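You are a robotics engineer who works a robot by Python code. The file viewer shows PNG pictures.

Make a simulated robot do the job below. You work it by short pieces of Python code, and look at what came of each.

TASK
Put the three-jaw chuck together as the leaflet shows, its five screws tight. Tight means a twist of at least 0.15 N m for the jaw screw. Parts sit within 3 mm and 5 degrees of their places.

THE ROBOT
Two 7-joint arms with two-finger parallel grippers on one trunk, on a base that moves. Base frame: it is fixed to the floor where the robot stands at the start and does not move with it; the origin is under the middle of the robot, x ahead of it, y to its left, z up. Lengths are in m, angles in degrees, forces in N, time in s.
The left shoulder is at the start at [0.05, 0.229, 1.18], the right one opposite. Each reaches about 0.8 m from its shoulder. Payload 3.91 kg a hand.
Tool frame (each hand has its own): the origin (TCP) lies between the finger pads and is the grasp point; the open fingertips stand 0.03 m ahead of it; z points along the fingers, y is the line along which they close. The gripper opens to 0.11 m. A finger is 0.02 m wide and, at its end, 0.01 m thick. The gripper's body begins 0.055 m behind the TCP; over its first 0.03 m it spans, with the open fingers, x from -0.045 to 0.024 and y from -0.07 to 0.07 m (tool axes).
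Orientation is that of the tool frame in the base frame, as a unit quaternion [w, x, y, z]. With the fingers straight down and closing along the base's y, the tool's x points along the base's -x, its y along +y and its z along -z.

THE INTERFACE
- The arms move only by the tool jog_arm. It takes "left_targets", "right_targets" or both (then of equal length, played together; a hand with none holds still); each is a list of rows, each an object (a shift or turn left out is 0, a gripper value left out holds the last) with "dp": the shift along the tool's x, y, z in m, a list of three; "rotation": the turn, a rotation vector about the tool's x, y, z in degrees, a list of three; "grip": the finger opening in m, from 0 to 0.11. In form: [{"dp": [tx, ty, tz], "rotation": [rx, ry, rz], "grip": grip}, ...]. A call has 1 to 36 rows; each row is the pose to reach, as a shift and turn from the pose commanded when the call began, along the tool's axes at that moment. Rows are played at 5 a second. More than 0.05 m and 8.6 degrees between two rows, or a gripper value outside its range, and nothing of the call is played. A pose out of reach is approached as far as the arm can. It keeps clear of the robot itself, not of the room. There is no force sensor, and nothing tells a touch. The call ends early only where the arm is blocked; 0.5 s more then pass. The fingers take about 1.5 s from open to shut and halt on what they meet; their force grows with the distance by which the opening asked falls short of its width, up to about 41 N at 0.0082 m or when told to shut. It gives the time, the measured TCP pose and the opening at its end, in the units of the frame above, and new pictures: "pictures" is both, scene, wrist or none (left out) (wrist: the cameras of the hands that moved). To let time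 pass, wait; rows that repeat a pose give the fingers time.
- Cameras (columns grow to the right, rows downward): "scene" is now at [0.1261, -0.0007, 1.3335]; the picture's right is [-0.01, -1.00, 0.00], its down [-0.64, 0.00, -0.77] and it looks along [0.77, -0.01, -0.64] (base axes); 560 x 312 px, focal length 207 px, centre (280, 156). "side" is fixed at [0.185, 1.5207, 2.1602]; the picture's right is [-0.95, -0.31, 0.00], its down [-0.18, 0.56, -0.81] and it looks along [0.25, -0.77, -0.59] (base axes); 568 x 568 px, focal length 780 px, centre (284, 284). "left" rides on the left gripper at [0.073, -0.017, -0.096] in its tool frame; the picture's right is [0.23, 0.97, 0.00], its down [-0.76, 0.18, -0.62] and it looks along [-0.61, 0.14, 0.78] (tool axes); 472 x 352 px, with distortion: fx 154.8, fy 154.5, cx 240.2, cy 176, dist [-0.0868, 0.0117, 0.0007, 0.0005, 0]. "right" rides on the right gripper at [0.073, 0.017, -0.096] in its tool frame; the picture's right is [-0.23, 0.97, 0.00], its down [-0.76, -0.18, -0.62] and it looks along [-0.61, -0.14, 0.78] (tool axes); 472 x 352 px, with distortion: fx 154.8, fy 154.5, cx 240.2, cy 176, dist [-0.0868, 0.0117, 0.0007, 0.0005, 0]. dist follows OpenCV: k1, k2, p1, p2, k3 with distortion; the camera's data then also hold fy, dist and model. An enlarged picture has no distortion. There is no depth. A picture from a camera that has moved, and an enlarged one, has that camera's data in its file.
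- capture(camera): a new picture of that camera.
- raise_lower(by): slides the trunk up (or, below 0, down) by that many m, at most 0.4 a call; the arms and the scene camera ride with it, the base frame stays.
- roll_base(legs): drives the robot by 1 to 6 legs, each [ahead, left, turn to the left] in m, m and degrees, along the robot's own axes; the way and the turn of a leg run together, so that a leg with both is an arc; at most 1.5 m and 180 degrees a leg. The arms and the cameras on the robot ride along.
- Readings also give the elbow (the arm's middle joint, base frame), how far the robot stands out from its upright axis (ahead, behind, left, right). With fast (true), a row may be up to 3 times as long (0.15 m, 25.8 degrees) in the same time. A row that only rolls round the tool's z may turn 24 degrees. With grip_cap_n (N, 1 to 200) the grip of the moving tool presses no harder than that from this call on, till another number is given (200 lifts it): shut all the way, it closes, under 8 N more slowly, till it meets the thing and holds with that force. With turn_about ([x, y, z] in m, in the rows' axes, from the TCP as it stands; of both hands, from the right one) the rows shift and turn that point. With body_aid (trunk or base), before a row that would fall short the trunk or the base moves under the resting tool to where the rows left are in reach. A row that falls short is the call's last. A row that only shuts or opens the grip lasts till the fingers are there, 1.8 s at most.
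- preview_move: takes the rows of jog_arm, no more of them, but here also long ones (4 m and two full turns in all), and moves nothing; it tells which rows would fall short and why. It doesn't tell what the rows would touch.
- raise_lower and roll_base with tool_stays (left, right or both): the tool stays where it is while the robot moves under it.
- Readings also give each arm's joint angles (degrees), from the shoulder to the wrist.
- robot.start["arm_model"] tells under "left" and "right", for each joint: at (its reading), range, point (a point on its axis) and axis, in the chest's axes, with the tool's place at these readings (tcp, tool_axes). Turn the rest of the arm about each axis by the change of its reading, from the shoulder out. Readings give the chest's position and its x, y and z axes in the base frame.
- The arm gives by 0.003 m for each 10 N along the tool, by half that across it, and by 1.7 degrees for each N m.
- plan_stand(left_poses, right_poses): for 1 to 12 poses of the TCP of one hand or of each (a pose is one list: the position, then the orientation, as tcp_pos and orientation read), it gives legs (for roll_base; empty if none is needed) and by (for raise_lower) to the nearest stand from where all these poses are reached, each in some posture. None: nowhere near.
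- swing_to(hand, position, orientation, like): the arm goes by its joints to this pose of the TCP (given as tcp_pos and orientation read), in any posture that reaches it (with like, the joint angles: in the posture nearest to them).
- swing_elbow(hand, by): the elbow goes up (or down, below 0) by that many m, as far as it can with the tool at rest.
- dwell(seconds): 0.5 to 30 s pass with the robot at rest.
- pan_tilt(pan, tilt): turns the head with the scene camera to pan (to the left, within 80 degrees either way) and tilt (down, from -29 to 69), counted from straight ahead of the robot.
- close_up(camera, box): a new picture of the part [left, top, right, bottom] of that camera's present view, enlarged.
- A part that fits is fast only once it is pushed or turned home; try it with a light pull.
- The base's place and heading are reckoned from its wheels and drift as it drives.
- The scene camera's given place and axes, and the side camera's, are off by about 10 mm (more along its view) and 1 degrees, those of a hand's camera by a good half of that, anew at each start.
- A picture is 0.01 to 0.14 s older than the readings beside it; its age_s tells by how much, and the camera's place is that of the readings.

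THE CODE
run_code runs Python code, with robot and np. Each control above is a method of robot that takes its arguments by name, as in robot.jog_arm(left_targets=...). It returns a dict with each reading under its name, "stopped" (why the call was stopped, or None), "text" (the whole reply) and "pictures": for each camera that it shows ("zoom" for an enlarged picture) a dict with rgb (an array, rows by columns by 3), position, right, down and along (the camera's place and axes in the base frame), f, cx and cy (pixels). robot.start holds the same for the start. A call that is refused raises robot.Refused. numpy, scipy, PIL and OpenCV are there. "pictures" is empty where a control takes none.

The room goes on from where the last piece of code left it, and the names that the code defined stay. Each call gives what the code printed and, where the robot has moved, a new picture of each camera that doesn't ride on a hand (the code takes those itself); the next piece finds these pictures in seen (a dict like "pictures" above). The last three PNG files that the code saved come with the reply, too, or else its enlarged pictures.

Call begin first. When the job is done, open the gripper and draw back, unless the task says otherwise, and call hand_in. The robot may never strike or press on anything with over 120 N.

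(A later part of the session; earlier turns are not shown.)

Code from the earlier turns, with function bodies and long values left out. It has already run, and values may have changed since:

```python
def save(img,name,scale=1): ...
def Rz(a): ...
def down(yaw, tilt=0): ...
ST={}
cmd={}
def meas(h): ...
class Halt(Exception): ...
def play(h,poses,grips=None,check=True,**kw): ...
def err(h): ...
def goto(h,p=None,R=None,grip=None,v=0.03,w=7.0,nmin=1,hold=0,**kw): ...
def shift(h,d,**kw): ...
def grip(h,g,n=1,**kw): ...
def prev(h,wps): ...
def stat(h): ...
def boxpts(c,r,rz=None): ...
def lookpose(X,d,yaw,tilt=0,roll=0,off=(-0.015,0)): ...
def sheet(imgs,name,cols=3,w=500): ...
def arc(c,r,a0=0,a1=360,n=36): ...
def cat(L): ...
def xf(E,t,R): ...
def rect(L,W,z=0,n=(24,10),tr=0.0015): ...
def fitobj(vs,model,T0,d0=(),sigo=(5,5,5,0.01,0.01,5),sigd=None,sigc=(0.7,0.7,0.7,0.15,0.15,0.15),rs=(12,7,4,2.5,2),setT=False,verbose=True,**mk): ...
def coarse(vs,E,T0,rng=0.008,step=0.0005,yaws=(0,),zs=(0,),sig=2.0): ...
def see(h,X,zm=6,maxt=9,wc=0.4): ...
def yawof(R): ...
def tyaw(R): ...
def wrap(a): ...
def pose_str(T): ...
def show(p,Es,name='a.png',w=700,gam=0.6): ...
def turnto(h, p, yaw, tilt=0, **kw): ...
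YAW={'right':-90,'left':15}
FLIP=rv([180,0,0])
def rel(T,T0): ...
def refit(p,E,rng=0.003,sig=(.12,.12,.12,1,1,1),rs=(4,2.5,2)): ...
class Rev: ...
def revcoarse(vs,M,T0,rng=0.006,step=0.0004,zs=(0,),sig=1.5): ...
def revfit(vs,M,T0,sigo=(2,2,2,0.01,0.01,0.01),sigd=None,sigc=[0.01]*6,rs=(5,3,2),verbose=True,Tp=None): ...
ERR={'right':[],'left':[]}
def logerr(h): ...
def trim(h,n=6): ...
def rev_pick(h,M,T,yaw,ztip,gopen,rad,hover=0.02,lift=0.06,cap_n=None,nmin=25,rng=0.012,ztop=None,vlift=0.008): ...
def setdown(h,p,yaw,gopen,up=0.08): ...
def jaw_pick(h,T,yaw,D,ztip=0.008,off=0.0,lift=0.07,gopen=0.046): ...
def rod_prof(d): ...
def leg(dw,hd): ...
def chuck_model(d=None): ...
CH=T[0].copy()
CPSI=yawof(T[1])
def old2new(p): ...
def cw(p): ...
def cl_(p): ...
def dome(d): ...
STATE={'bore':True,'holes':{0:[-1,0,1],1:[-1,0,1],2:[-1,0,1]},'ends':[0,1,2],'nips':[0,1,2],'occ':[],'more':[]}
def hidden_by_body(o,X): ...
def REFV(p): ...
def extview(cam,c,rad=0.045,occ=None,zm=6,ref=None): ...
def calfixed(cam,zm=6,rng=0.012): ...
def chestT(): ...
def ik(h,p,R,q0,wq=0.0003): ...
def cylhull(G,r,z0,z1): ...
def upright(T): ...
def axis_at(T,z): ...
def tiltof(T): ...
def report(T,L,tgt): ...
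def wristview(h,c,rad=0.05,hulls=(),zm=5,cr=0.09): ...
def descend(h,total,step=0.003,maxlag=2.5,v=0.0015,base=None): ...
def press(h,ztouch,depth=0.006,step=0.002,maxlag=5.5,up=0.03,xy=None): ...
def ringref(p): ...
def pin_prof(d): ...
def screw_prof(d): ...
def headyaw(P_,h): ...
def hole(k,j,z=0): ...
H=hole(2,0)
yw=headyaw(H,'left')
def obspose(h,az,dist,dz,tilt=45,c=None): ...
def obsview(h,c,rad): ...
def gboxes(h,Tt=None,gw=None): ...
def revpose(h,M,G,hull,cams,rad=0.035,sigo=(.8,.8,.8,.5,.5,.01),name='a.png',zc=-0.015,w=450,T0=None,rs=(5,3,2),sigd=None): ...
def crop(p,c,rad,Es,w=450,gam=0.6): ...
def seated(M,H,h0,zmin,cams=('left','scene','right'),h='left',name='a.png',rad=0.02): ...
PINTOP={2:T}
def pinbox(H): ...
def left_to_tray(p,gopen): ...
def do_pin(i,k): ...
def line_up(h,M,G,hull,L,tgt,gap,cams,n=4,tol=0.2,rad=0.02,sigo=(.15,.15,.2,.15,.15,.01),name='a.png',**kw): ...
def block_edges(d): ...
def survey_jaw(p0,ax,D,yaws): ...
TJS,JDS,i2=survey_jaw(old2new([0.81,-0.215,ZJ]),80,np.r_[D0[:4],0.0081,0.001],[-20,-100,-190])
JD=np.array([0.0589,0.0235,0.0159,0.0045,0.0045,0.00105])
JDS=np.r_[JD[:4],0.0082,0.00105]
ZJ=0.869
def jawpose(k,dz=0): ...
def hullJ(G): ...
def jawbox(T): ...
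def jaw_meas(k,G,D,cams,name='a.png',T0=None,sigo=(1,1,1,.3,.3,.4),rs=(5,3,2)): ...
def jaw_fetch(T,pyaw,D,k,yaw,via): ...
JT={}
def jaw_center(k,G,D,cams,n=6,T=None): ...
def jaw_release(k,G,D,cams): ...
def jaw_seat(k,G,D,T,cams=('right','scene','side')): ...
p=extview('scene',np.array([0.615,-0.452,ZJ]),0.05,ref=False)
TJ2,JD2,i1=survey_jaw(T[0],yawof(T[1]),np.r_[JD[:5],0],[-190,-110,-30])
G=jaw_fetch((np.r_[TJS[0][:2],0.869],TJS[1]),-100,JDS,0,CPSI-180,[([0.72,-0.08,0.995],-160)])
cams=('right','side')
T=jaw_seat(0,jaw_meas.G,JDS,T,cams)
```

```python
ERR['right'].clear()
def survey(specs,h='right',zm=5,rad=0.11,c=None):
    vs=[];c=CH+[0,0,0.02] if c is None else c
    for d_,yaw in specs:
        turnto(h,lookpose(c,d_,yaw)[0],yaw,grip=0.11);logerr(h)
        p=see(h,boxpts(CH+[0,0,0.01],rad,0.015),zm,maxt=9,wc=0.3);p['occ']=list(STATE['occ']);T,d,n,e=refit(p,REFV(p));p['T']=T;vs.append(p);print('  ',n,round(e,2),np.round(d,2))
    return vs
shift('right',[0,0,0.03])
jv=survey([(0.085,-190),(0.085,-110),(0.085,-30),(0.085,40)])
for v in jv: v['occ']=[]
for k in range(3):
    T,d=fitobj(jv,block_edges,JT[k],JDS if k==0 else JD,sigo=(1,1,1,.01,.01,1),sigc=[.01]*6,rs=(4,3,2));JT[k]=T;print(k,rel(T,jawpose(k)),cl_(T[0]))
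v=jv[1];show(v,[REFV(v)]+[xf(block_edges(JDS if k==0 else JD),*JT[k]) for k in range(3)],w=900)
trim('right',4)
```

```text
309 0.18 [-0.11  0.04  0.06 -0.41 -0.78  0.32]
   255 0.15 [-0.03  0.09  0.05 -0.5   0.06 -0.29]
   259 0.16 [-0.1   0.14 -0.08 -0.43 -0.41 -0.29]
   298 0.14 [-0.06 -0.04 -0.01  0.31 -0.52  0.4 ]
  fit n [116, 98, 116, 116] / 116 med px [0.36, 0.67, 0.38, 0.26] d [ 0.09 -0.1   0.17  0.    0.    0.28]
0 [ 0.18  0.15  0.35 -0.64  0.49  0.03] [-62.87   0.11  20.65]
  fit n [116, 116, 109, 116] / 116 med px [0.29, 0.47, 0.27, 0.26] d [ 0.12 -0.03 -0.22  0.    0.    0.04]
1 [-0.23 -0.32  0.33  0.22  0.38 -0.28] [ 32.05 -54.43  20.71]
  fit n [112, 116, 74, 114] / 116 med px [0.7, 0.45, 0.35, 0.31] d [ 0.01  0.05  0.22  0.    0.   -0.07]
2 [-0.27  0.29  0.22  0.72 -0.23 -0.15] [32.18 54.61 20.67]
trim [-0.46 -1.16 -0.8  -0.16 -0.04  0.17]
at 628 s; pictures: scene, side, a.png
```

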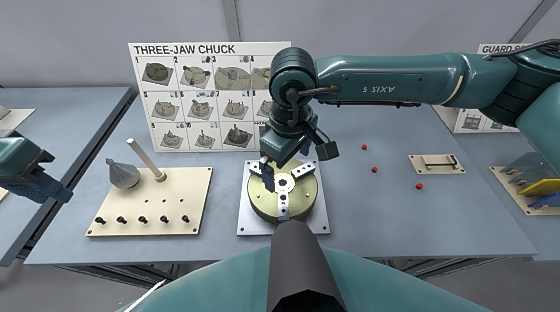

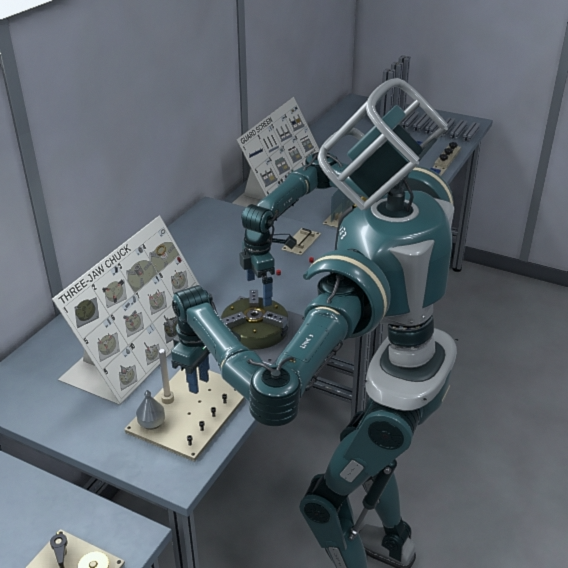

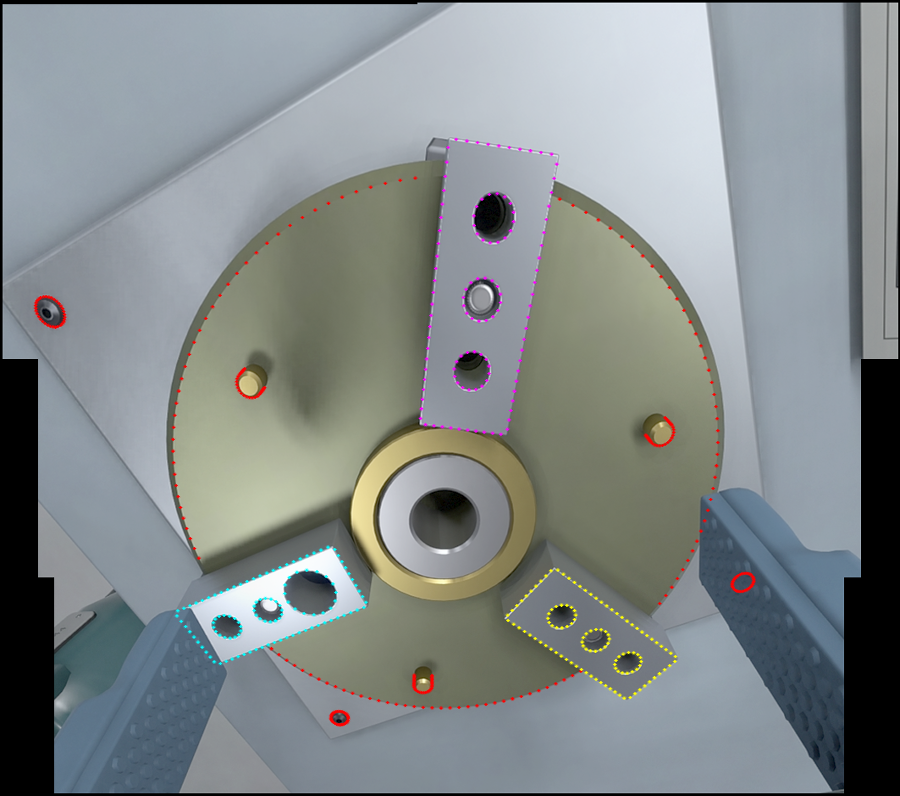

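```python
STATE['occ']=STATE['occ'][:2]+[jawbox(JT[k]) for k in range(3)]
for k in range(3): JT[k]=(JT[k][0],Rz(yawof(JT[k][1])))
JH_={k:[-1,0,1] for k in range(3)}
def jawrefs(p):
    L=[]
    for k in range(3):
        D=JDS if k==0 else JD;L.append(xf(xf(rect(D[0],D[1],0,(16,8)),np.array([D[5],0,0]),np.eye(3)),*JT[k]))
        L+=[xf(arc([-j*D[2],0,0],D[4] if j==-1 else D[3],n=12),*JT[k]) for j in JH_[k]]
    return cat(L)
STATE['more']=[jawrefs]
def jhole(k,j): return JT[k][0]+JT[k][1]@[-j*JD[2],0,0]   # j=+1 outer, -1 inner
def to_observer():
    po=obspose('right',255,0.32,0.16)
    turnto('right',[0.70,-0.27,1.05],-120);turnto('right',[0.69,-0.28,1.06],-285,grip=0.11);turnto('right',po[0],-285,45);stat('right')
to_observer()
SCR=Rev(screw_prof,[0.0063,0.0082,0.0039,0.028,0.0005],step=0.0007,zmin=-0.02);SCR.h=0.036;ZH=0.888
def screw_xy(i): return np.array([0.7045,0.2312])+i*np.array([0.0088,0.0488])
def get_screw(i):
    SCR.zmin=-0.02
    G,T=rev_pick('left',SCR,(np.r_[screw_xy(i),ZH],np.eye(3)),-10,ZH-0.0063,0.03,0.009,nmin=30,rng=0.004,lift=0.10,vlift=0.004);SCR.zmin=-9
    if not 0.0105<ST['left_grip_width']<0.0135: raise Halt('no screw')
    return G
turnto('left',[0.71,0.30,1.0],-10)
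G=get_screw(0)
H=jhole(2,1);yw=headyaw(H,'left')
turnto('left',[0.72,0.13,1.015],10);turnto('left',[*H[:2],1.015],yw);turnto('left',H+[0,0,0.0237+0.037+0.02],yw)
hs=cylhull((G[0],FLIP),0.0068,-0.04,0)
T=revpose('left',SCR,G,hs,('left','scene','right'),rad=0.03,zc=-0.018,sigo=(1,.5,1.5,1,1,.01),sigd=[.2,.5,.2,3,.01],rs=(12,8,5,3,2))
```

```text
right p [ 0.7042 -0.2082  1.047 ] err [ 0.6   0.93 -0.5 ] [ 0.04 -0.04 -0.41] g 0.11 q [62.7, 75.3, -68.5, 118.1, -63.6, 57.8, 126.3] el [0.4014, -0.4784, 1.1889] t 639.4
  coarse 0.93 [-0.4 -0.4  0. ]
  rev good/n ['72/82'] d [-0.11 -0.14  0.    0.    0.    0.  ] 
  coarse 0.95 [-0.2 -0.2  0. ]
  rev good/n ['84/84'] d [ 0.   -0.01  0.    0.    0.    0.  ] 
in tool [ 0.06 -0.05 23.84] world [0.7038 0.2305 0.888 ]
grip 0.0103
left p [0.704  0.2315 1.0132] err [0.01 0.84 1.5 ] [ 0.01  0.11 -0.21] g 0.0103 q [80.9, 65.4, -85.7, 136.2, -95.3, 90.0, -109.5] el [0.6349, 0.5227, 1.2029] t 648.2
Traceback (most recent call last):
  File "code89", line 24, in <module>
    G=get_screw(0)
  File "code89", line 21, in get_screw
    if not 0.0105<ST['left_grip_width']<0.0135: raise Halt('no screw')
                                                ^^^^^^^^^^^^^^^^^^^^^^
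Halt: no screw
at 648 s; pictures: scene, side, a.png
```

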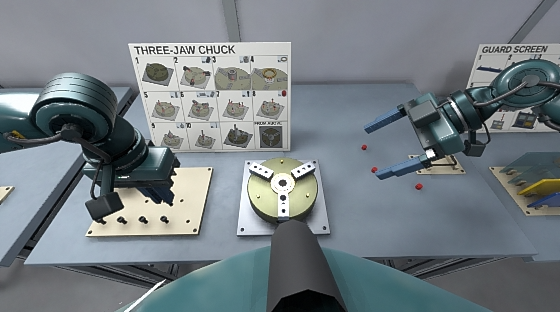

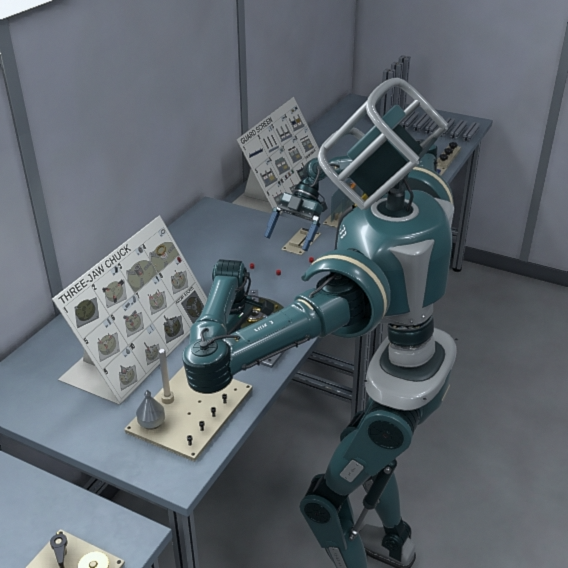

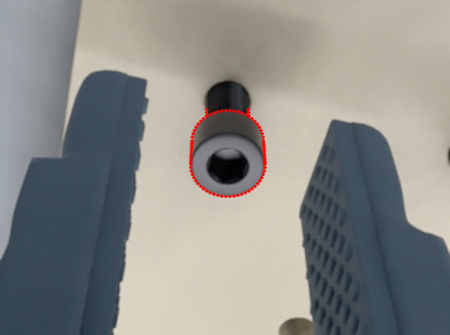

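```python
def get_screw(i):
    SCR.zmin=-0.02
    G,T=rev_pick('left',SCR,(np.r_[screw_xy(i),ZH],np.eye(3)),-10,ZH-0.0063,0.03,0.009,nmin=30,rng=0.004,lift=0.10,vlift=0.004);SCR.zmin=-9
    if not 0.009<ST['left_grip_width']<0.0135: raise Halt('no screw')
    return G
G=(np.array([0,0,0.0238]),FLIP)
H=jhole(2,1);yw=headyaw(H,'left')
turnto('left',[0.72,0.13,1.015],10);turnto('left',[*H[:2],1.015],yw);turnto('left',H+[0,0,0.0237+0.037+0.02],yw)
hs=cylhull((G[0],FLIP),0.0068,-0.04,0)
T=revpose('left',SCR,G,hs,('left','scene','right'),rad=0.03,zc=-0.018,sigo=(1,.5,1.5,1,1,.01),sigd=[.2,.5,.2,3,.01],rs=(12,8,5,3,2))
```

```text
wrist ref n=251 med=0.26 [ 0.53  1.13  0.17  0.   -0.04 -0.03]
  rev good/n ['59/125', '77/133', '73/142'] d [-1.03  0.38 -1.54 -1.03  0.63  0.  ] [ 6.37  8.4   3.75 24.18  0.5 ]
  in hand [-1.03 -0.39 25.34] tilt [ 0.65 -1.02]
at 656 s; pictures: scene, side, a.png
```

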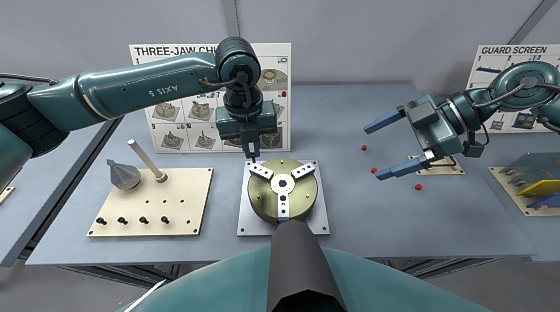

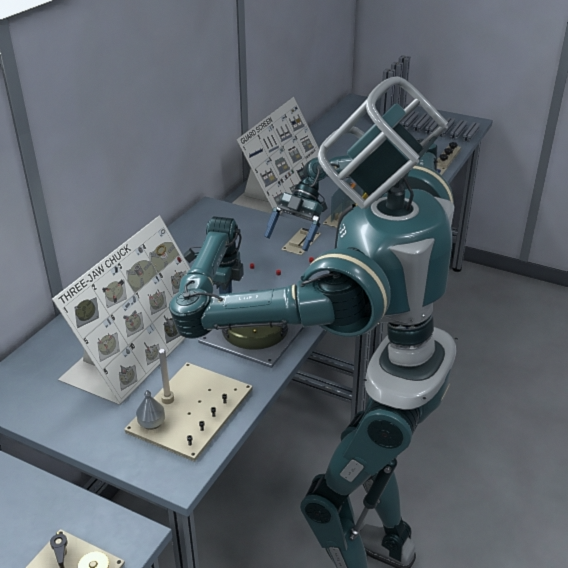

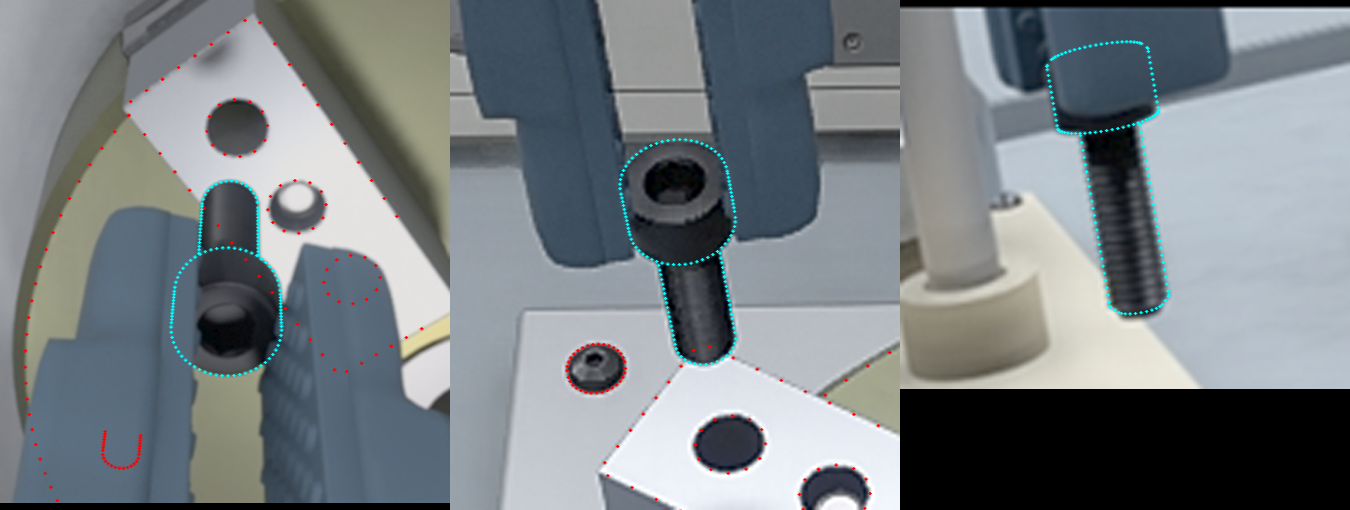

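```python
SCR.d=np.array([0.00635,0.0083,0.0038,0.0246,0.0005]);SCR.h=0.0329;ZH=0.8866
def screw_insert(H,G,T):
    e=report(T,SCR.h,H);shift('left',[-e[0],-e[1],0.003-e[2]],v=0.01,hold=1)
    T,e=line_up('left',SCR,G,hs,SCR.h,H,0.002,('left','right'),tol=0.35,name=None,rad=0.025)
    d_,lag=descend('left',e[2]+0.006,step=0.002,base=0.3,maxlag=3)
    if lag>3: raise Halt('screw caught at the top')
    d_,lag=descend('left',0.018,step=0.002,base=0.3,maxlag=2.5)
    print('head top over jaw by reading',(meas('left')[0][2]-G[0][2]-H[2])*1000)
def head_pose(H,cams=('left','scene','right'),h='left',name='a.png',z0=0.012,rng=0.0008,zr=0.005):
    SCR.zmin=-0.0075;T0=(H+[0,0,z0],np.eye(3))
    vs=[wristview(c,H,0.02) if c==h else (obsview(c,H,0.02) if c in('left','right') else extview(c,H,0.02)) for c in cams]
    T=revcoarse(vs,SCR,T0,rng=rng,zs=np.arange(-zr,zr+1e-4,0.0004))
    T,_=revfit(vs,SCR,T,sigo=(.4,.4,1,.01,.01,.01),rs=(3,2))
    if name: sheet([crop(v,H+[0,0,z0/2],0.018,[SCR.E(T,v)],300) for v in vs],name,3,300)
    SCR.zmin=-9;print('  head rel',np.round((T[0]-H)*1000,2));head_pose.vs=vs;return T
screw_insert(H,revpose.G,T)
grip('left',0.024,2);shift('left',[0,0,0.012],v=0.006,hold=1)
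T=head_pose(H)
```

```text
tip-tgt [-0.83  0.92 22.63] tilt [0.59 1.03]
  wrist ref n=203 med=0.34 [ 0.42 -0.41  1.13  0.01 -0.04 -0.07]
  rev good/n ['50/125', '59/141'] d [ 0.    0.01 -0.03  0.06  0.04  0.  ] 
  in hand [-1.03 -0.4  25.37] tilt [ 0.68 -0.97]
  tip-tgt [-0.13 -1.5   3.93] tilt [0.63 0.96]
  wrist ref n=202 med=0.35 [ 0.42 -0.81  0.53  0.02 -0.06 -0.08]
  rev good/n ['48/125', '47/140'] d [-0.05 -0.01 -0.1   0.01 -0.02  0.  ] 
  in hand [-1.08 -0.38 25.45] tilt [ 0.62 -1.01]
  tip-tgt [-0.01 -0.57  1.71] tilt [0.56 1.  ]
  wrist ref n=201 med=0.35 [ 0.61 -0.12  0.57 -0.   -0.08 -0.06]
  rev good/n ['42/125', '56/140'] d [ 0.02  0.03  0.03 -0.05 -0.03  0.  ] 
  in hand [-1.01 -0.42 25.31] tilt [ 0.62 -1.07]
  tip-tgt [0.28 0.41 1.88] tilt [0.52 1.08]
descend 7.9 lags [-0.7, -0.2, -0.5, -0.7]
descend 16.0 lags [-0.7, -0.8, 0.1, -1.3, 0.1, -1.3, 0.7, 2.7]
head top over jaw by reading 13.305953363530577
  wrist ref n=189 med=0.43 [ 0.5  -1.26  0.1   0.02 -0.05 -0.07]
  coarse 0.98 [-0.4  0.   0.6]
  rev good/n ['46/49', '49/49', '24/47'] d [ 0.11 -0.04  0.56  0.    0.    0.  ] 
  head rel [-0.29 -0.04 13.16]
at 668 s; pictures: scene, side, a.png
```

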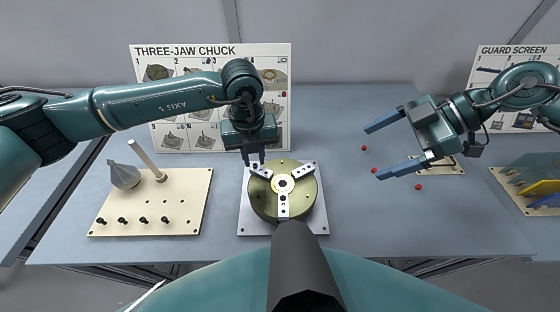

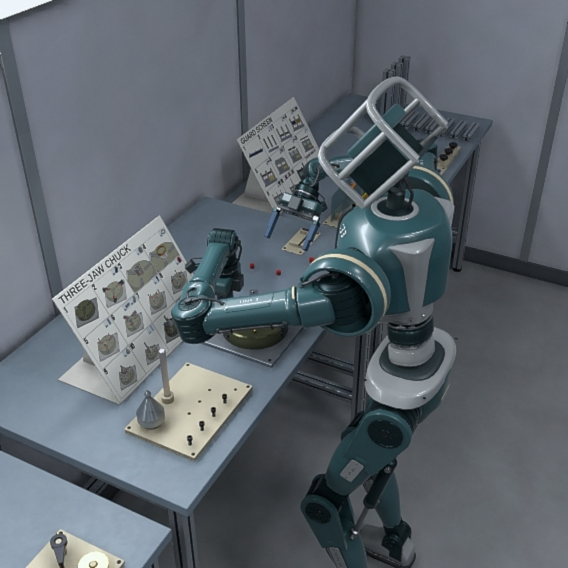

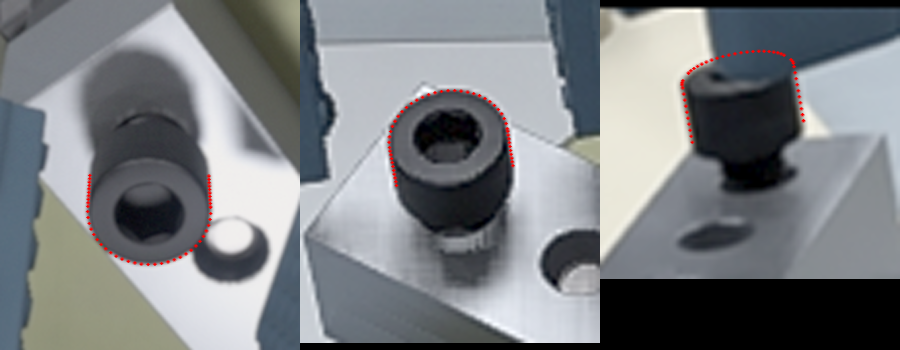

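```python
def roll_to(h,yaw,dz=0,w=8.0,grip_=None):
    y0=YAW[h]+wrap(tyaw(cmd[h][1])-YAW[h]);p0,R0=cmd[h];n=int(np.ceil(abs(yaw-y0)/w))
    ps=[(p0+np.array([0,0,dz*k/n]),R0@Rz(-(yaw-y0)*k/n)) for k in range(1,n+1)]
    r=play(h,ps,[grip_]*n);YAW[h]=yaw;return r
def yawrange(h):
    q=ST[h+'_joint angles'][6];y=YAW[h]
    return (y-(q+172),y+(172-q)) if h=='left' else (y-(172-q),y+(q+172))
def stroke(h,H,top,pitch=0.00125,push=0.001,deg=None,nseg=4,xy=None,margin=10):
    lo,hi=yawrange(h);hi-=margin;lo+=margin
    if deg: lo=hi-deg
    ztip=max(top-0.0072,0.0014+push+pitch*(hi-lo)/360*(top>0.0087));xy=H[:2] if xy is None else xy
    roll_to(h,hi,w=22);goto(h,np.r_[xy,H[2]+ztip+0.03],down(hi),v=0.005,hold=1)
    e0=err(h);gw=grip(h,0.0,2)
    if push: shift(h,[0,0,-push])
    out=[];dzs=-min(pitch*(hi-lo)/360,max(0,top-0.0083))/nseg
    for i in range(nseg):
        roll_to(h,hi-(hi-lo)*(i+1)/nseg,dzs);e=err(h);out.append((round(e[0][2],1),round(e[1][2],2),ST[h+'_grip_width']))
    print('stroke %.0f'%(hi-lo),'e0',np.round(e0[0],1),round(e0[1][2],2),'gw',gw,'(zlag,yawlag,gw)',[tuple(map(float,o)) for o in out])
    grip(h,0.022,2);return hi-lo
stroke('left',H,0.0132)
roll_to('left',yw,w=22);shift('left',[0,0,0.012],v=0.006,hold=1);T=head_pose(H)
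```

```text
stroke 324 e0 [-0.6 -0.1  1.2] -0.06 gw 0.0117 (zlag,yawlag,gw) [(2.0, 0.23, 0.0117), (1.9, 0.13, 0.0117), (1.9, 0.16, 0.0117), (0.9, -0.37, 0.0117)]
  wrist ref n=191 med=0.44 [ 0.09 -0.31  0.23 -0.12  0.07 -0.04]
  coarse 0.99 [-0.4  0.  -0.6]
  rev good/n ['46/49', '49/49', '21/47'] d [0.35 0.11 0.68 0.   0.   0.  ] 
  head rel [-0.05  0.11 12.08]
at 687 s; pictures: scene, side, a.png
```

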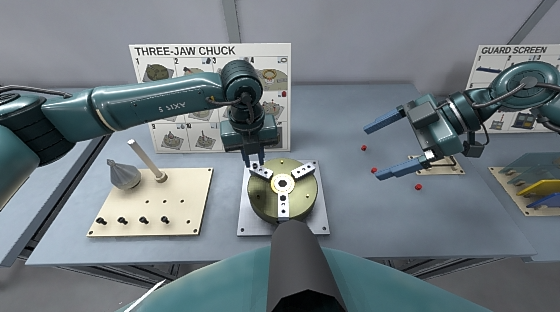

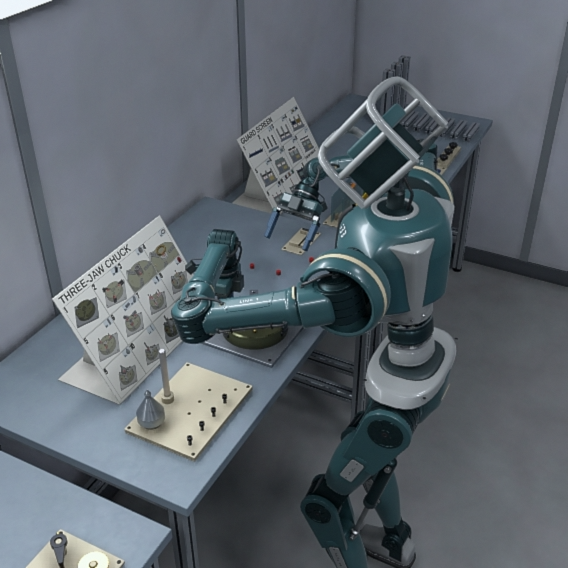

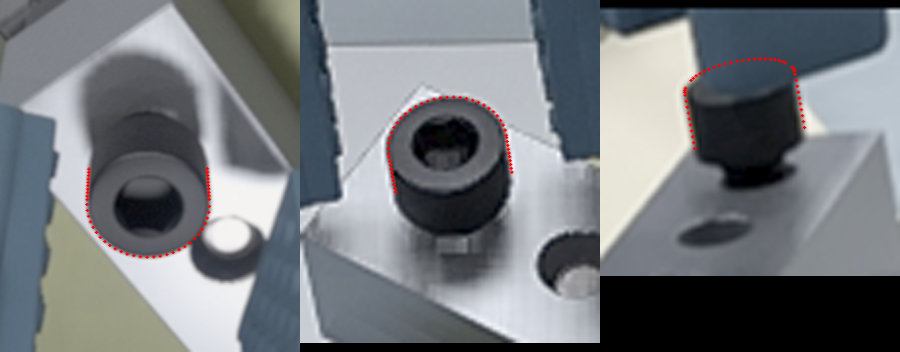

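```python
TOP={}
def screwbox(H): return ((H,np.eye(3)),np.array([-.0058,-.0058,0]),np.array([.0058,.0058,.010]))
def run_in(k,j,top,n,name='a.png'):
    H=jhole(k,j);yw=headyaw(H,'left')
    for i in range(n):
        deg=stroke('left',H,top,push=0.001 if top>0.0125 else 0.0003);top=max(0.0083,top-0.00125*deg/360)
    roll_to('left',yw,w=22);shift('left',[0,0,0.012],v=0.006,hold=1);T=head_pose(H,z0=top,zr=0.004,name=name);TOP[(k,j)]=T[0][2]-H[2];return T
run_in(2,1,0.0121,2,name=None);JH_[2].remove(1);STATE['occ'].append(screwbox(jhole(2,1)))
def do_screw(i,k,j):
    shift('left',[0,0,1.015-cmd['left'][0][2]]);left_to_tray(screw_xy(i),0.03)
    G=get_screw(i);H=jhole(k,j);yw=headyaw(H,'left')
    turnto('left',[0.71,min(cmd['left'][0][1],0.25),1.015],-10);turnto('left',[0.72,0.13,1.015],10);turnto('left',[*H[:2],1.015],yw);turnto('left',H+[0,0,0.0237+0.033+0.022],yw)
    T=revpose('left',SCR,G,hs,('left','scene','right'),rad=0.03,zc=-0.018,sigo=(1,.5,1.5,1,1,.01),rs=(10,6,4,3,2),w=300,name='b.png')
    screw_insert(H,revpose.G,T)
    grip('left',0.024,2);shift('left',[0,0,0.012],v=0.006,hold=1);T=head_pose(H,z0=0.013,name=None);top=T[0][2]-H[2]
    if top>0.0145: raise Halt('screw high')
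    run_in(k,j,top,3);JH_[k].remove(j);STATE['occ'].append(screwbox(H))
do_screw(1,2,-1)
```

```text
stroke 324 e0 [ 0.7 -0.6 -0.1] -0.09 gw 0.0117 (zlag,yawlag,gw) [(0.3, 0.09, 0.0116), (0.4, -0.16, 0.0117), (0.2, 0.13, 0.0117), (-0.0, -0.17, 0.0117)]
stroke 324 e0 [ 0.2 -1.4  0.8] 0.23 gw 0.0117 (zlag,yawlag,gw) [(1.5, 0.24, 0.0117), (0.1, -0.08, 0.0117), (1.8, -0.31, 0.0117), (1.0, -0.27, 0.0117)]
  wrist ref n=171 med=0.45 [-0.36 -1.94 -0.61 -0.25  0.03  0.14]
  coarse 0.9 [ 0.   0.4 -0.8]
  rev good/n ['35/49', '30/49', '14/48'] d [0.24 0.29 0.6  0.   0.   0.  ] 
  head rel [0.24 0.69 9.65]
  coarse 0.94 [ 0.  -0.8  0. ]
  rev good/n ['68/80'] d [ 0.27 -0.04  0.    0.    0.    0.  ] 
  coarse 0.95 [-0.2  0.2  0. ]
  rev good/n ['84/84'] d [-0.1   0.02  0.    0.    0.    0.  ] 
in tool [ 0.45  0.35 23.7 ] world [0.7133 0.2794 0.8866]
grip 0.0114
left p [0.7138 0.2759 1.0116] err [ 0.61 -3.68  1.3 ] [ 0.11 -0.01 -0.1 ] g 0.0114 q [80.5, 74.8, -86.4, 135.1, -95.7, 87.9, -119.5] el [0.5955, 0.5509, 1.2138] t 738.0
  wrist ref n=282 med=0.39 [-0.03 -0.91  0.15  0.09 -0.04 -0.13]
  rev good/n ['86/126', '80/131', '49/140'] d [-1.06  0.4   0.25 -1.37  0.94  0.  ] 
  in hand [-1.08 -0.32 23.45] tilt [ 0.84 -1.44]
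  tip-tgt [-1.59 -1.21 22.52] tilt [0.9  1.28]
  wrist ref n=260 med=0.32 [ 0.32 -1.24 -0.68  0.01  0.01 -0.09]
  rev good/n ['79/126', '29/141'] d [ 0.26  0.08  0.33 -0.02 -0.07  0.  ] 
  in hand [-0.83 -0.42 23.11] tilt [ 0.77 -1.45]
  tip-tgt [ 0.6  -0.34  2.5 ] tilt [0.88 1.38]
  wrist ref n=261 med=0.39 [-0.3  -1.41 -1.    0.02 -0.01 -0.09]
  rev good/n ['78/126', '29/141'] d [ 0.17  0.05  0.19 -0.04 -0.12  0.  ] 
  in hand [-0.92 -0.38 23.26] tilt [ 0.72 -1.47]
  tip-tgt [-0.39 -0.35  2.04] tilt [0.82 1.39]
  wrist ref n=252 med=0.34 [-0.28 -0.51 -1.07  0.01 -0.01 -0.07]
  rev good/n ['77/126', '31/141'] d [ 0.21  0.07  0.27 -0.08 -0.14  0.  ] 
  in hand [-0.88 -0.41 23.17] tilt [ 0.69 -1.51]
  tip-tgt [-0.09  0.73  2.06] tilt [0.79 1.45]
  wrist ref n=244 med=0.33 [ 0.46 -1.15 -1.26  0.03  0.02 -0.02]
  rev good/n ['76/126', '41/141'] d [ 0.35  0.09  0.49 -0.   -0.08  0.  ] 
  in hand [-0.74 -0.43 22.96] tilt [ 0.75 -1.43]
  tip-tgt [ 0.77 -0.23  2.08] tilt [0.88 1.34]
  wrist ref n=260 med=0.33 [-0.19 -1.28 -0.23  0.   -0.02 -0.07]
  rev good/n ['82/126', '33/141'] d [ 0.2   0.06  0.22 -0.06 -0.12  0.  ] 
  in hand [-0.89 -0.39 23.22] tilt [ 0.72 -1.48]
  tip-tgt [-0.4  -0.32  2.84] tilt [0.8  1.43]
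descend 8.8 lags [-0.1, -0.8, -0.5, -1.0, -0.1]
descend 18.0 lags [-0.1, 0.2, 0.8, -0.5, -0.4, 1.7, -0.3, 1.5, 3.4]
head top over jaw by reading 12.60354034834843
  wrist ref n=233 med=0.43 [ 0.36 -0.01 -0.39 -0.06 -0.05 -0.14]
  coarse 0.98 [-0.4  0.4 -0.2]
  rev good/n ['50/50', '48/48', '6/47'] d [ 0.49 -0.    0.23  0.    0.    0.  ] 
  head rel [ 0.09  0.4  13.03]
stroke 324 e0 [ 0.1 -0.8 -0.7] 0.21 gw 0.0119 (zlag,yawlag,gw) [(0.5, -0.21, 0.0119), (0.9, 0.09, 0.0119), (1.0, -0.21, 0.0119), (1.6, -0.31, 0.0119)]
stroke 324 e0 [ 1.1 -1.   1. ] -0.03 gw 0.0119 (zlag,yawlag,gw) [(0.4, -0.02, 0.0119), (0.9, 0.02, 0.0119), (2.1, -0.13, 0.0119), (2.0, -0.23, 0.0119)]
stroke 324 e0 [-0.4  0.1 -0.3] 0.1 gw 0.0113 (zlag,yawlag,gw) [(-0.1, -0.24, 0.0113), (-0.5, 0.01, 0.0113), (-0.4, -0.23, 0.0113), (-0.4, -0.17, 0.0113)]
  wrist ref n=246 med=0.42 [ 1.52  0.02 -0.56 -0.16  0.14 -0.15]
  coarse 1.0 [-0.4  0.  -0.8]
  rev good/n ['50/50', '48/48', '16/47'] d [0.53 0.36 0.81 0.   0.   0.  ] 
  head rel [0.13 0.36 9.67]
at 813 s; pictures: scene, side, b.png, a.png
```

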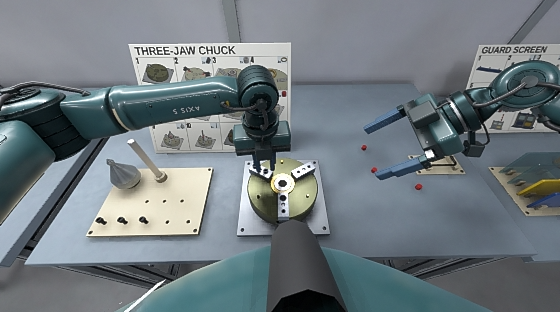

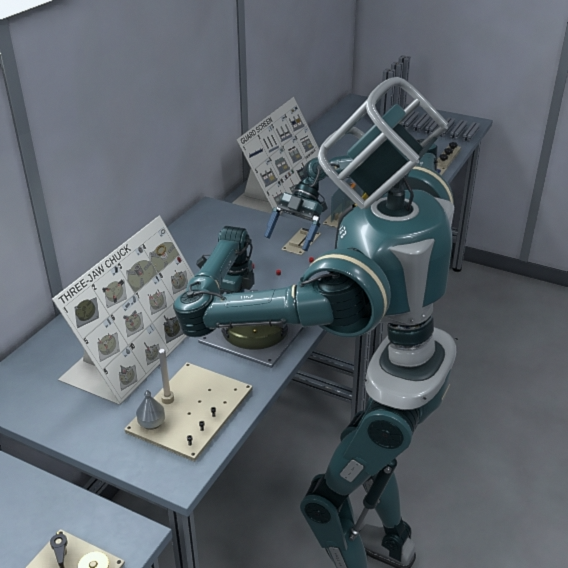

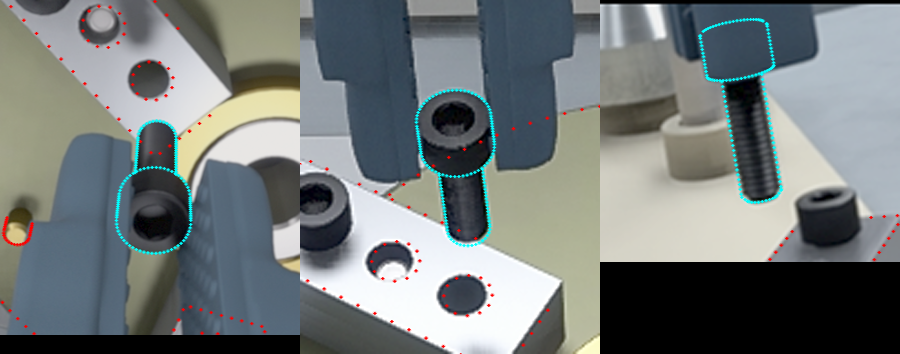

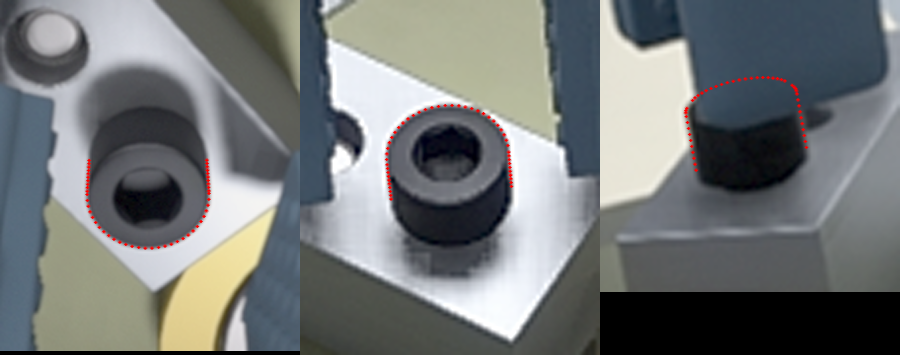

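```python
import io,contextlib
def quiet(f,*a,keep=('stroke','head rel','descend','tip-tgt','grip','STOP','weak','head top','rel','tip z'),**k):
    buf=io.StringIO()
    try:
        with contextlib.redirect_stdout(buf): return f(*a,**k)
    except BaseException:
        print('...',buf.getvalue()[-1200:]);buf=io.StringIO();raise
    finally:
        print('\n'.join(l for l in buf.getvalue().split('\n') if any(x in l for x in keep)))
po=obspose('right',255,0.37,0.17);goto('right',*po,hold=1);stat('right')
quiet(do_screw,2,1,-1)
```

```text
right p [ 0.6917 -0.2557  1.0562] err [ 1.05  1.72 -1.3 ] [-0.11 -0.02 -0.41] g 0.11 q [62.2, 81.6, -66.9, 114.6, -56.4, 62.5, 117.0] el [0.3714, -0.4798, 1.2066] t 813.5
grip 0.0103
  tip-tgt [ 0.67  1.72 20.56] tilt [ 0.69 -0.23]
  tip-tgt [-1.37 -1.42  3.55] tilt [ 0.75 -0.22]
  tip-tgt [-0.06 -0.41  2.64] tilt [ 0.7  -0.16]
descend 8.6 lags [0.4, -1.2, 0.1, -1.0, -0.2]
descend 18.0 lags [-0.4, 0.2, -0.0, 0.3, -0.5, -0.3, 0.2, 2.0, 4.0]
head top over jaw by reading 13.102477820664426
  head rel [-0.04 -0.87 13.1 ]
stroke 324 e0 [0.1 0.3 0. ] 0.2 gw 0.0119 (zlag,yawlag,gw) [(0.2, -0.12, 0.0119), (0.3, -0.06, 0.0119), (-0.0, -0.22, 0.0119), (-0.1, -0.09, 0.0119)]
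stroke 324 e0 [-0.4 -0.1 -1. ] -0.02 gw 0.0117 (zlag,yawlag,gw) [(0.4, -0.18, 0.0117), (0.1, -0.17, 0.0117), (0.3, -0.29, 0.0117), (-0.5, 0.03, 0.0117)]
stroke 324 e0 [-0.7 -0.1 -0.3] -0.02 gw 0.0115 (zlag,yawlag,gw) [(0.0, -0.34, 0.0115), (-0.4, -0.02, 0.0115), (-0.4, 0.36, 0.0115), (-0.3, 0.1, 0.0115)]
  head rel [ 0.14 -1.22  9.67]
at 904 s; pictures: scene, side, b.png, a.png
```

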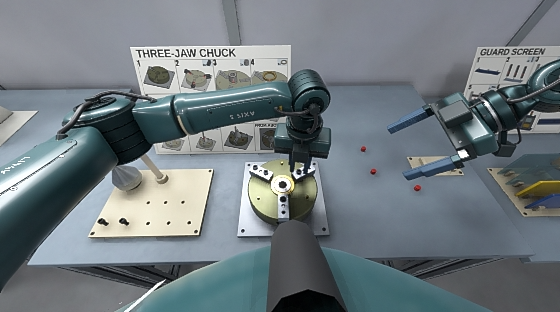

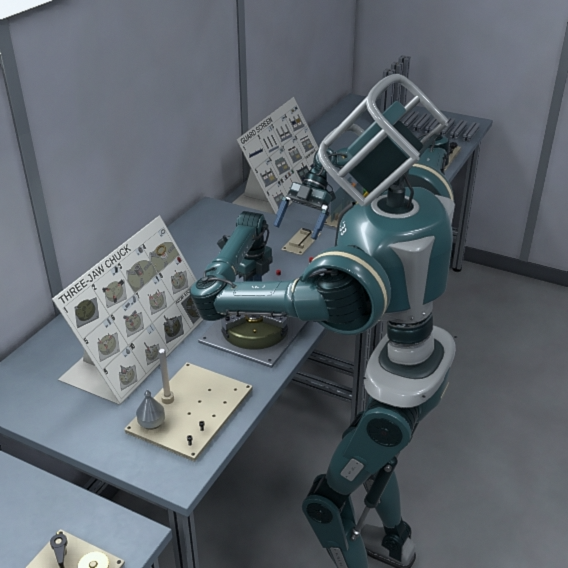

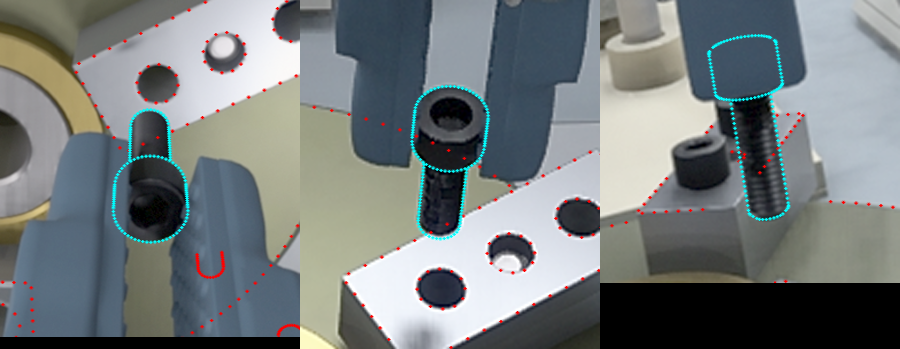

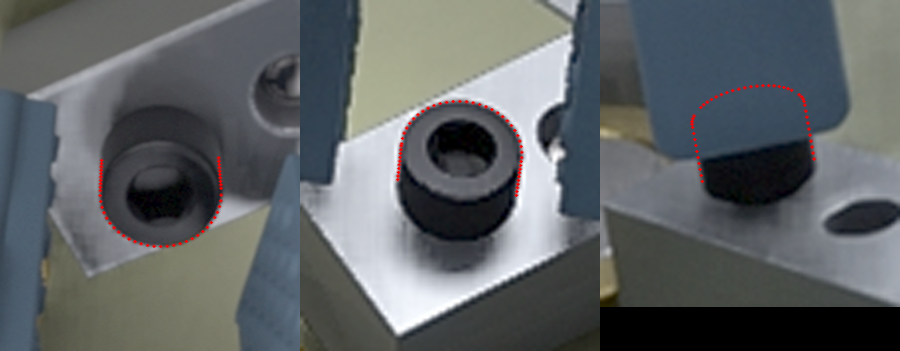

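```python
SKIP=set()
def jawrefs(p):
    L=[(np.zeros((0,3)),np.zeros((0,3)))]
    for k in range(3):
        if k not in SKIP: L.append(xf(jaw_model(k)(None),*JT[k]))
    return cat(L)
def jaw_model(k):
    D=JDS if k==0 else JD
    return lambda d: cat([xf(rect(D[0],D[1],0,(16,8)),np.array([D[5],0,0]),np.eye(3))]+[arc([-j*D[2],0,0],D[4] if j==-1 else D[3],n=12) for j in JH_[k]])
STATE['more']=[jawrefs]
def refit_jaw(k,vs):
    vs=[dict(v) for v in vs]
    for v in vs: v['occ']=[b for b in v['occ'] if not any(b is x for x in STATE['occ'][2:5])]
    T=coarse(vs,jaw_model(k)(None),JT[k],rng=0.0021,step=0.0003,yaws=(-1,0,1),sig=1.5)
    T,_=fitobj(vs,jaw_model(k),T,[],sigo=(.7,.7,.15,.01,.01,.7),sigc=[.01]*6,rs=(3,2));JT[k]=T;STATE['occ'][2+k]=jawbox(T);print('  jaw',k,'rel',rel(T,jawpose(k)))
def do_screw(i,k,j):
    SKIP.clear();SKIP.add(k)
    shift('left',[0,0,1.015-cmd['left'][0][2]]);left_to_tray(screw_xy(i),0.03)
    G=get_screw(i);H=jhole(k,j);yw=headyaw(H,'left')
    turnto('left',[0.71,min(cmd['left'][0][1],0.25),1.015],-10);turnto('left',[0.72,0.13,1.015],10);turnto('left',[*H[:2],1.015],yw);turnto('left',H+[0,0,0.0237+0.033+0.022],yw)
    T=revpose('left',SCR,G,hs,('left','scene','right'),rad=0.035,zc=-0.018,sigo=(1,.5,1.5,1,1,.01),rs=(10,6,4,3,2),w=300,name='b.png');G=revpose.G
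    refit_jaw(k,revpose.vs);H=jhole(k,j)
    screw_insert(H,G,T)
    grip('left',0.024,2);shift('left',[0,0,0.012],v=0.006,hold=1);T=head_pose(H,z0=0.013,name=None,rng=0.0016);top=T[0][2]-H[2]
    if top>0.0145: raise Halt('screw high')
    run_in(k,j,top,3);JH_[k].remove(j);STATE['occ'].append(screwbox(H));refit_jaw(k,head_pose.vs);SKIP.clear()
quiet(do_screw,3,1,1)
```

```text
grip 0.0114
  jaw 1 rel [-1.41 -0.21  0.28  0.    0.   -1.09]
  tip-tgt [-0.2   1.02 22.68] tilt [ 0.04 -0.1 ]
  tip-tgt [-0.8  -0.14  2.46] tilt [ 0.13 -0.18]
  tip-tgt [ 0.18 -0.1   3.15] tilt [ 0.16 -0.2 ]
descend 9.2 lags [-0.1, -0.0, 0.5, -1.2, -0.8]
descend 16.0 lags [-1.1, -1.4, -1.1, -0.2, 0.1, -0.9, 1.1, 3.0]
head top over jaw by reading 13.658681547648378
  head rel [ 0.24 -0.03 13.23]
stroke 324 e0 [-0.6 -0.3 -1.7] -0.06 gw 0.012 (zlag,yawlag,gw) [(-0.5, 0.13, 0.012), (-0.5, 0.06, 0.012), (-0.9, -0.09, 0.012), (-0.9, -0.01, 0.012)]
stroke 324 e0 [-0.1 -1.8 -1.4] 0.11 gw 0.0114 (zlag,yawlag,gw) [(-1.1, -0.25, 0.0114), (-1.1, 0.01, 0.0114), (-0.1, -0.24, 0.0114), (-0.1, 0.07, 0.0114)]
stroke 324 e0 [-0.  -0.3  0.5] -0.09 gw 0.0121 (zlag,yawlag,gw) [(1.0, -0.1, 0.0121), (0.9, -0.03, 0.0121), (-0.8, -0.55, 0.0121), (-0.8, -0.29, 0.0121)]
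  head rel [ 0.44 -0.6   9.78]
  jaw 1 rel [-1.83 -0.15  0.26  0.    0.   -1.25]
at 992 s; pictures: scene, side, b.png, a.png
```

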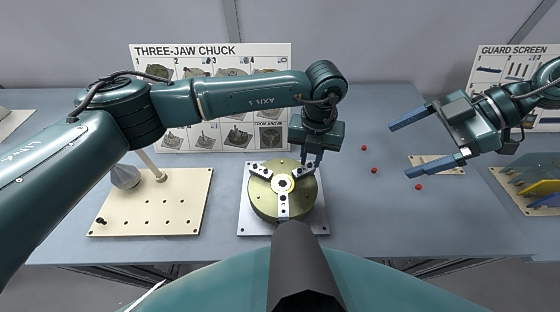

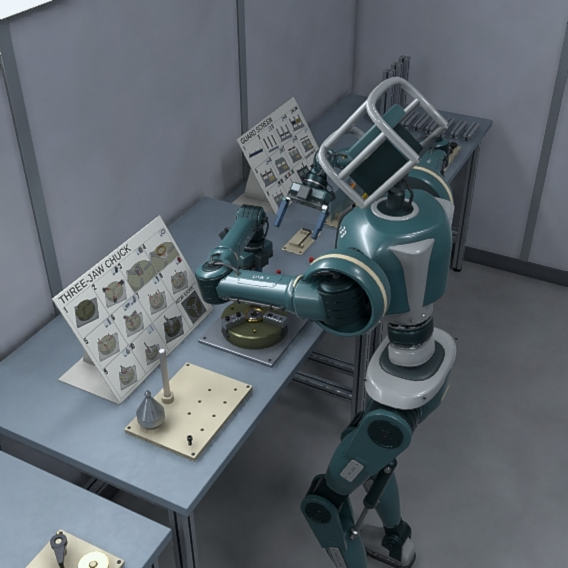

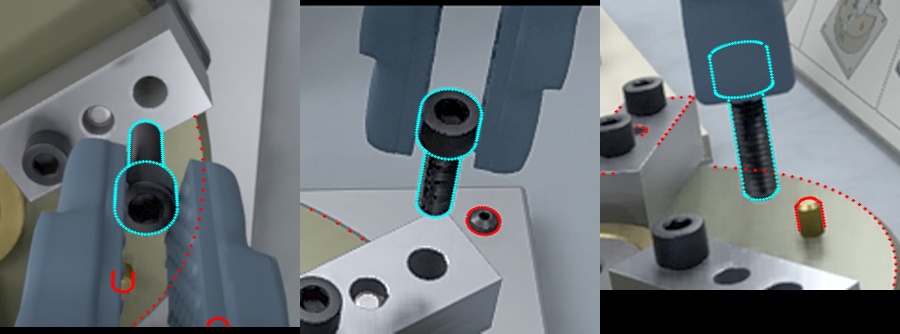

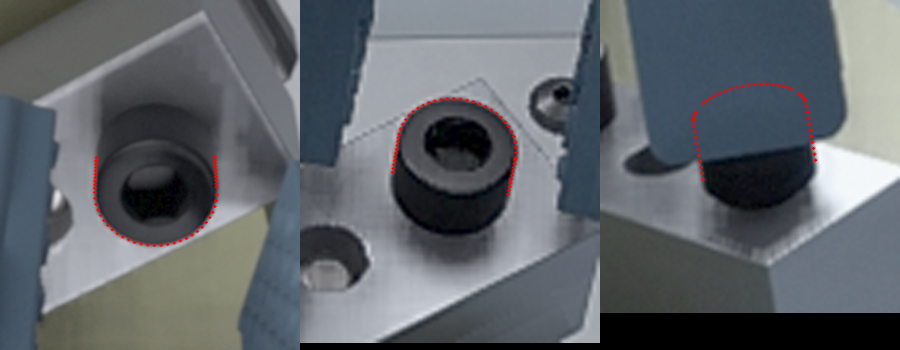

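```python
shift('left',[0,0,0.05]);H=jhole(0,1)
turnto('left',H+[0,0,0.06],170);print(yawrange('left'))
print(prev('left',[(H+[0,0,0.032],down(y)) for y in(240,170,100,30,-40,-65)]))
quiet(do_screw,4,0,1)
```

```text
(-101.80000000000001, 242.2)
left hand would fall short: row 5, 6 (row 5: the arm would meet the robot's body; short by 0.0 m and 54.0 degrees; another posture of the arm reaches the last pose; with body_aid the robot looks for a place from which the rows are in reach)
grip 0.0111
  jaw 0 rel [0.32 0.18 0.38 0.   0.   0.02]
  tip-tgt [-0.47  0.36 22.54] tilt [0.36 0.05]
  tip-tgt [ 0.27 -0.24  2.77] tilt [0.49 0.11]
  tip-tgt [ 0.19 -0.47  3.02] tilt [0.45 0.1 ]
  tip-tgt [ 0.18 -0.52  2.1 ] tilt [0.41 0.1 ]
  tip-tgt [0.43 0.48 2.07] tilt [0.46 0.16]
  tip-tgt [-0.6   0.78  1.98] tilt [0.46 0.11]
descend 8.0 lags [0.5, -0.3, -0.1, -0.1]
descend 18.0 lags [-1.3, -1.2, -0.8, -2.0, -1.1, -2.2, -1.7, -1.8, -0.1]
head top over jaw by reading 9.929154081305125
  scene ref weak 33 0.027933959787170795 [ 0.0004  0.0027 -0.0002  0.0731 -0.0057  0.0119]
  head rel [-1.19 -0.03  8.27]
stroke 324 e0 [ 0.  -0.8 -1.3] -0.02 gw 0.0112 (zlag,yawlag,gw) [(-1.0, -0.09, 0.0112), (-0.6, -0.17, 0.0112), (0.3, -0.4, 0.0112), (-0.4, -0.16, 0.0112)]
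stroke 324 e0 [-0.3  0.  -0.1] 0.01 gw 0.0123 (zlag,yawlag,gw) [(0.6, 0.16, 0.0123), (0.6, -0.22, 0.0123), (0.6, -0.27, 0.0123), (0.6, -0.16, 0.0123)]
stroke 324 e0 [-0.1  1.5  0.1] -0.2 gw 0.0116 (zlag,yawlag,gw) [(0.0, -0.13, 0.0116), (0.9, -0.07, 0.0116), (-0.8, 0.02, 0.0116), (-0.8, -0.08, 0.0116)]
  scene ref weak 35 0.03645049748472971 [ 0.0015  0.0036 -0.0004  0.0952  0.0184  0.1296]
  head rel [-0.68  0.64  8.26]
  jaw 0 rel [0.38 0.12 0.49 0.   0.   0.5 ]
at 1086 s; pictures: scene, side, b.png, a.png
```

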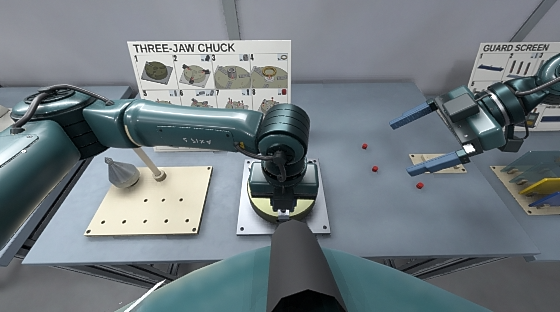

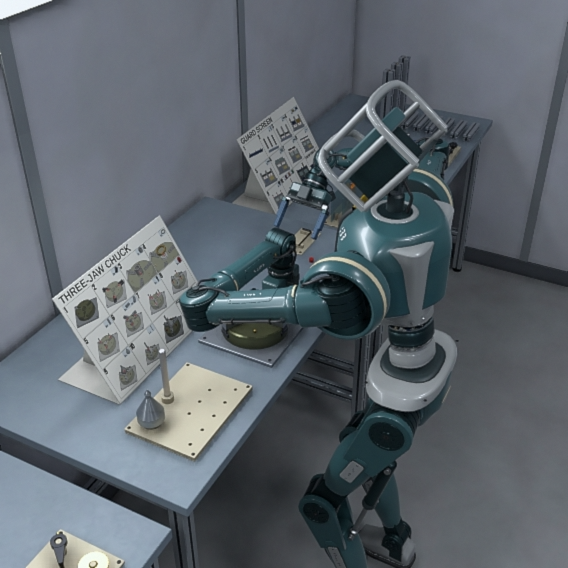

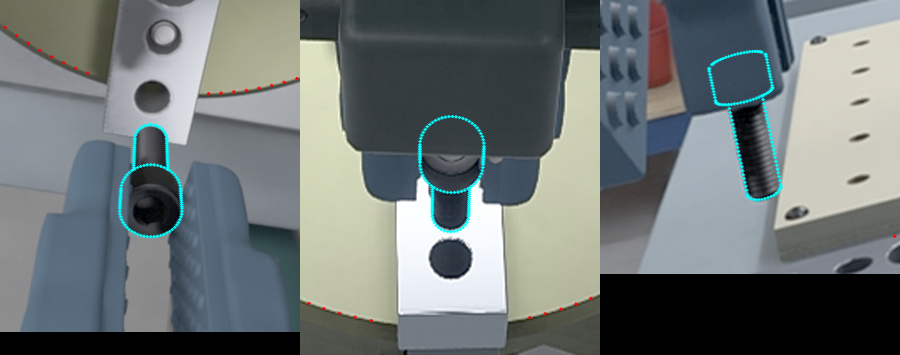

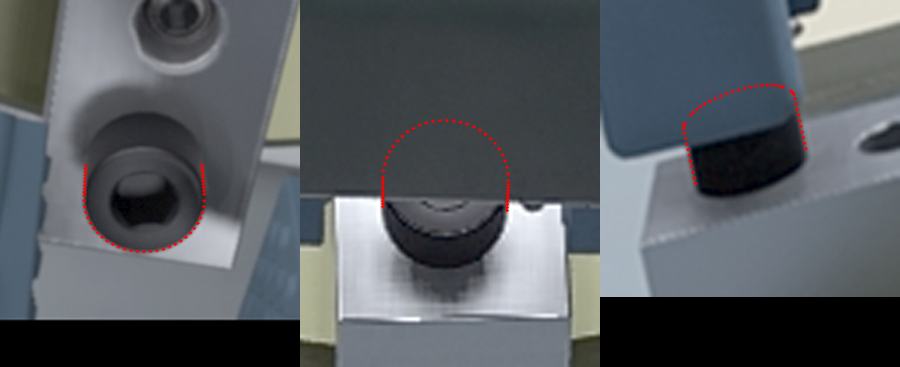

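```python
SKIP.add(0);H=jhole(0,1)
goto('left',H+[0,0,0.0315],v=0.005,hold=1);print(grip('left',0.0,2),err('left')[0])
for i in range(4):
    shift('left',[0,0,0.002],v=0.001,hold=1);print(np.round(err('left')[0],1))
    if err('left')[0][2]<-3: break
G=(np.array([0,0,0.0232]),FLIP)
T=revpose('left',SCR,G,hs,('left','right'),rad=0.025,zc=-0.01,sigo=(1,.5,1.5,1,1,.01),rs=(8,6,4,3,2),w=400);report(T,SCR.h,H)
```

```text
0.0115 [ 0.6101  1.1247 -0.8673]
[-1.   0.9 -0.4]
[ 0.5  1.3 -2.6]
[-0.9  1.1 -2. ]
[ 0.  -0.2  0.3]
  wrist ref n=220 med=0.26 [-0.4   0.54 -0.44 -0.23  0.05  0.05]
  rev good/n ['22/127', '0/138'] d [-0.41  0.36  1.32  0.6   0.36  0.  ] 
  in hand [-0.48 -0.26 21.87] tilt [0.49 0.5 ]
  tip-tgt [ -1.07   1.02 -15.72] tilt [ 0.41 -0.37]
at 1091 s; pictures: scene, side, a.png
```

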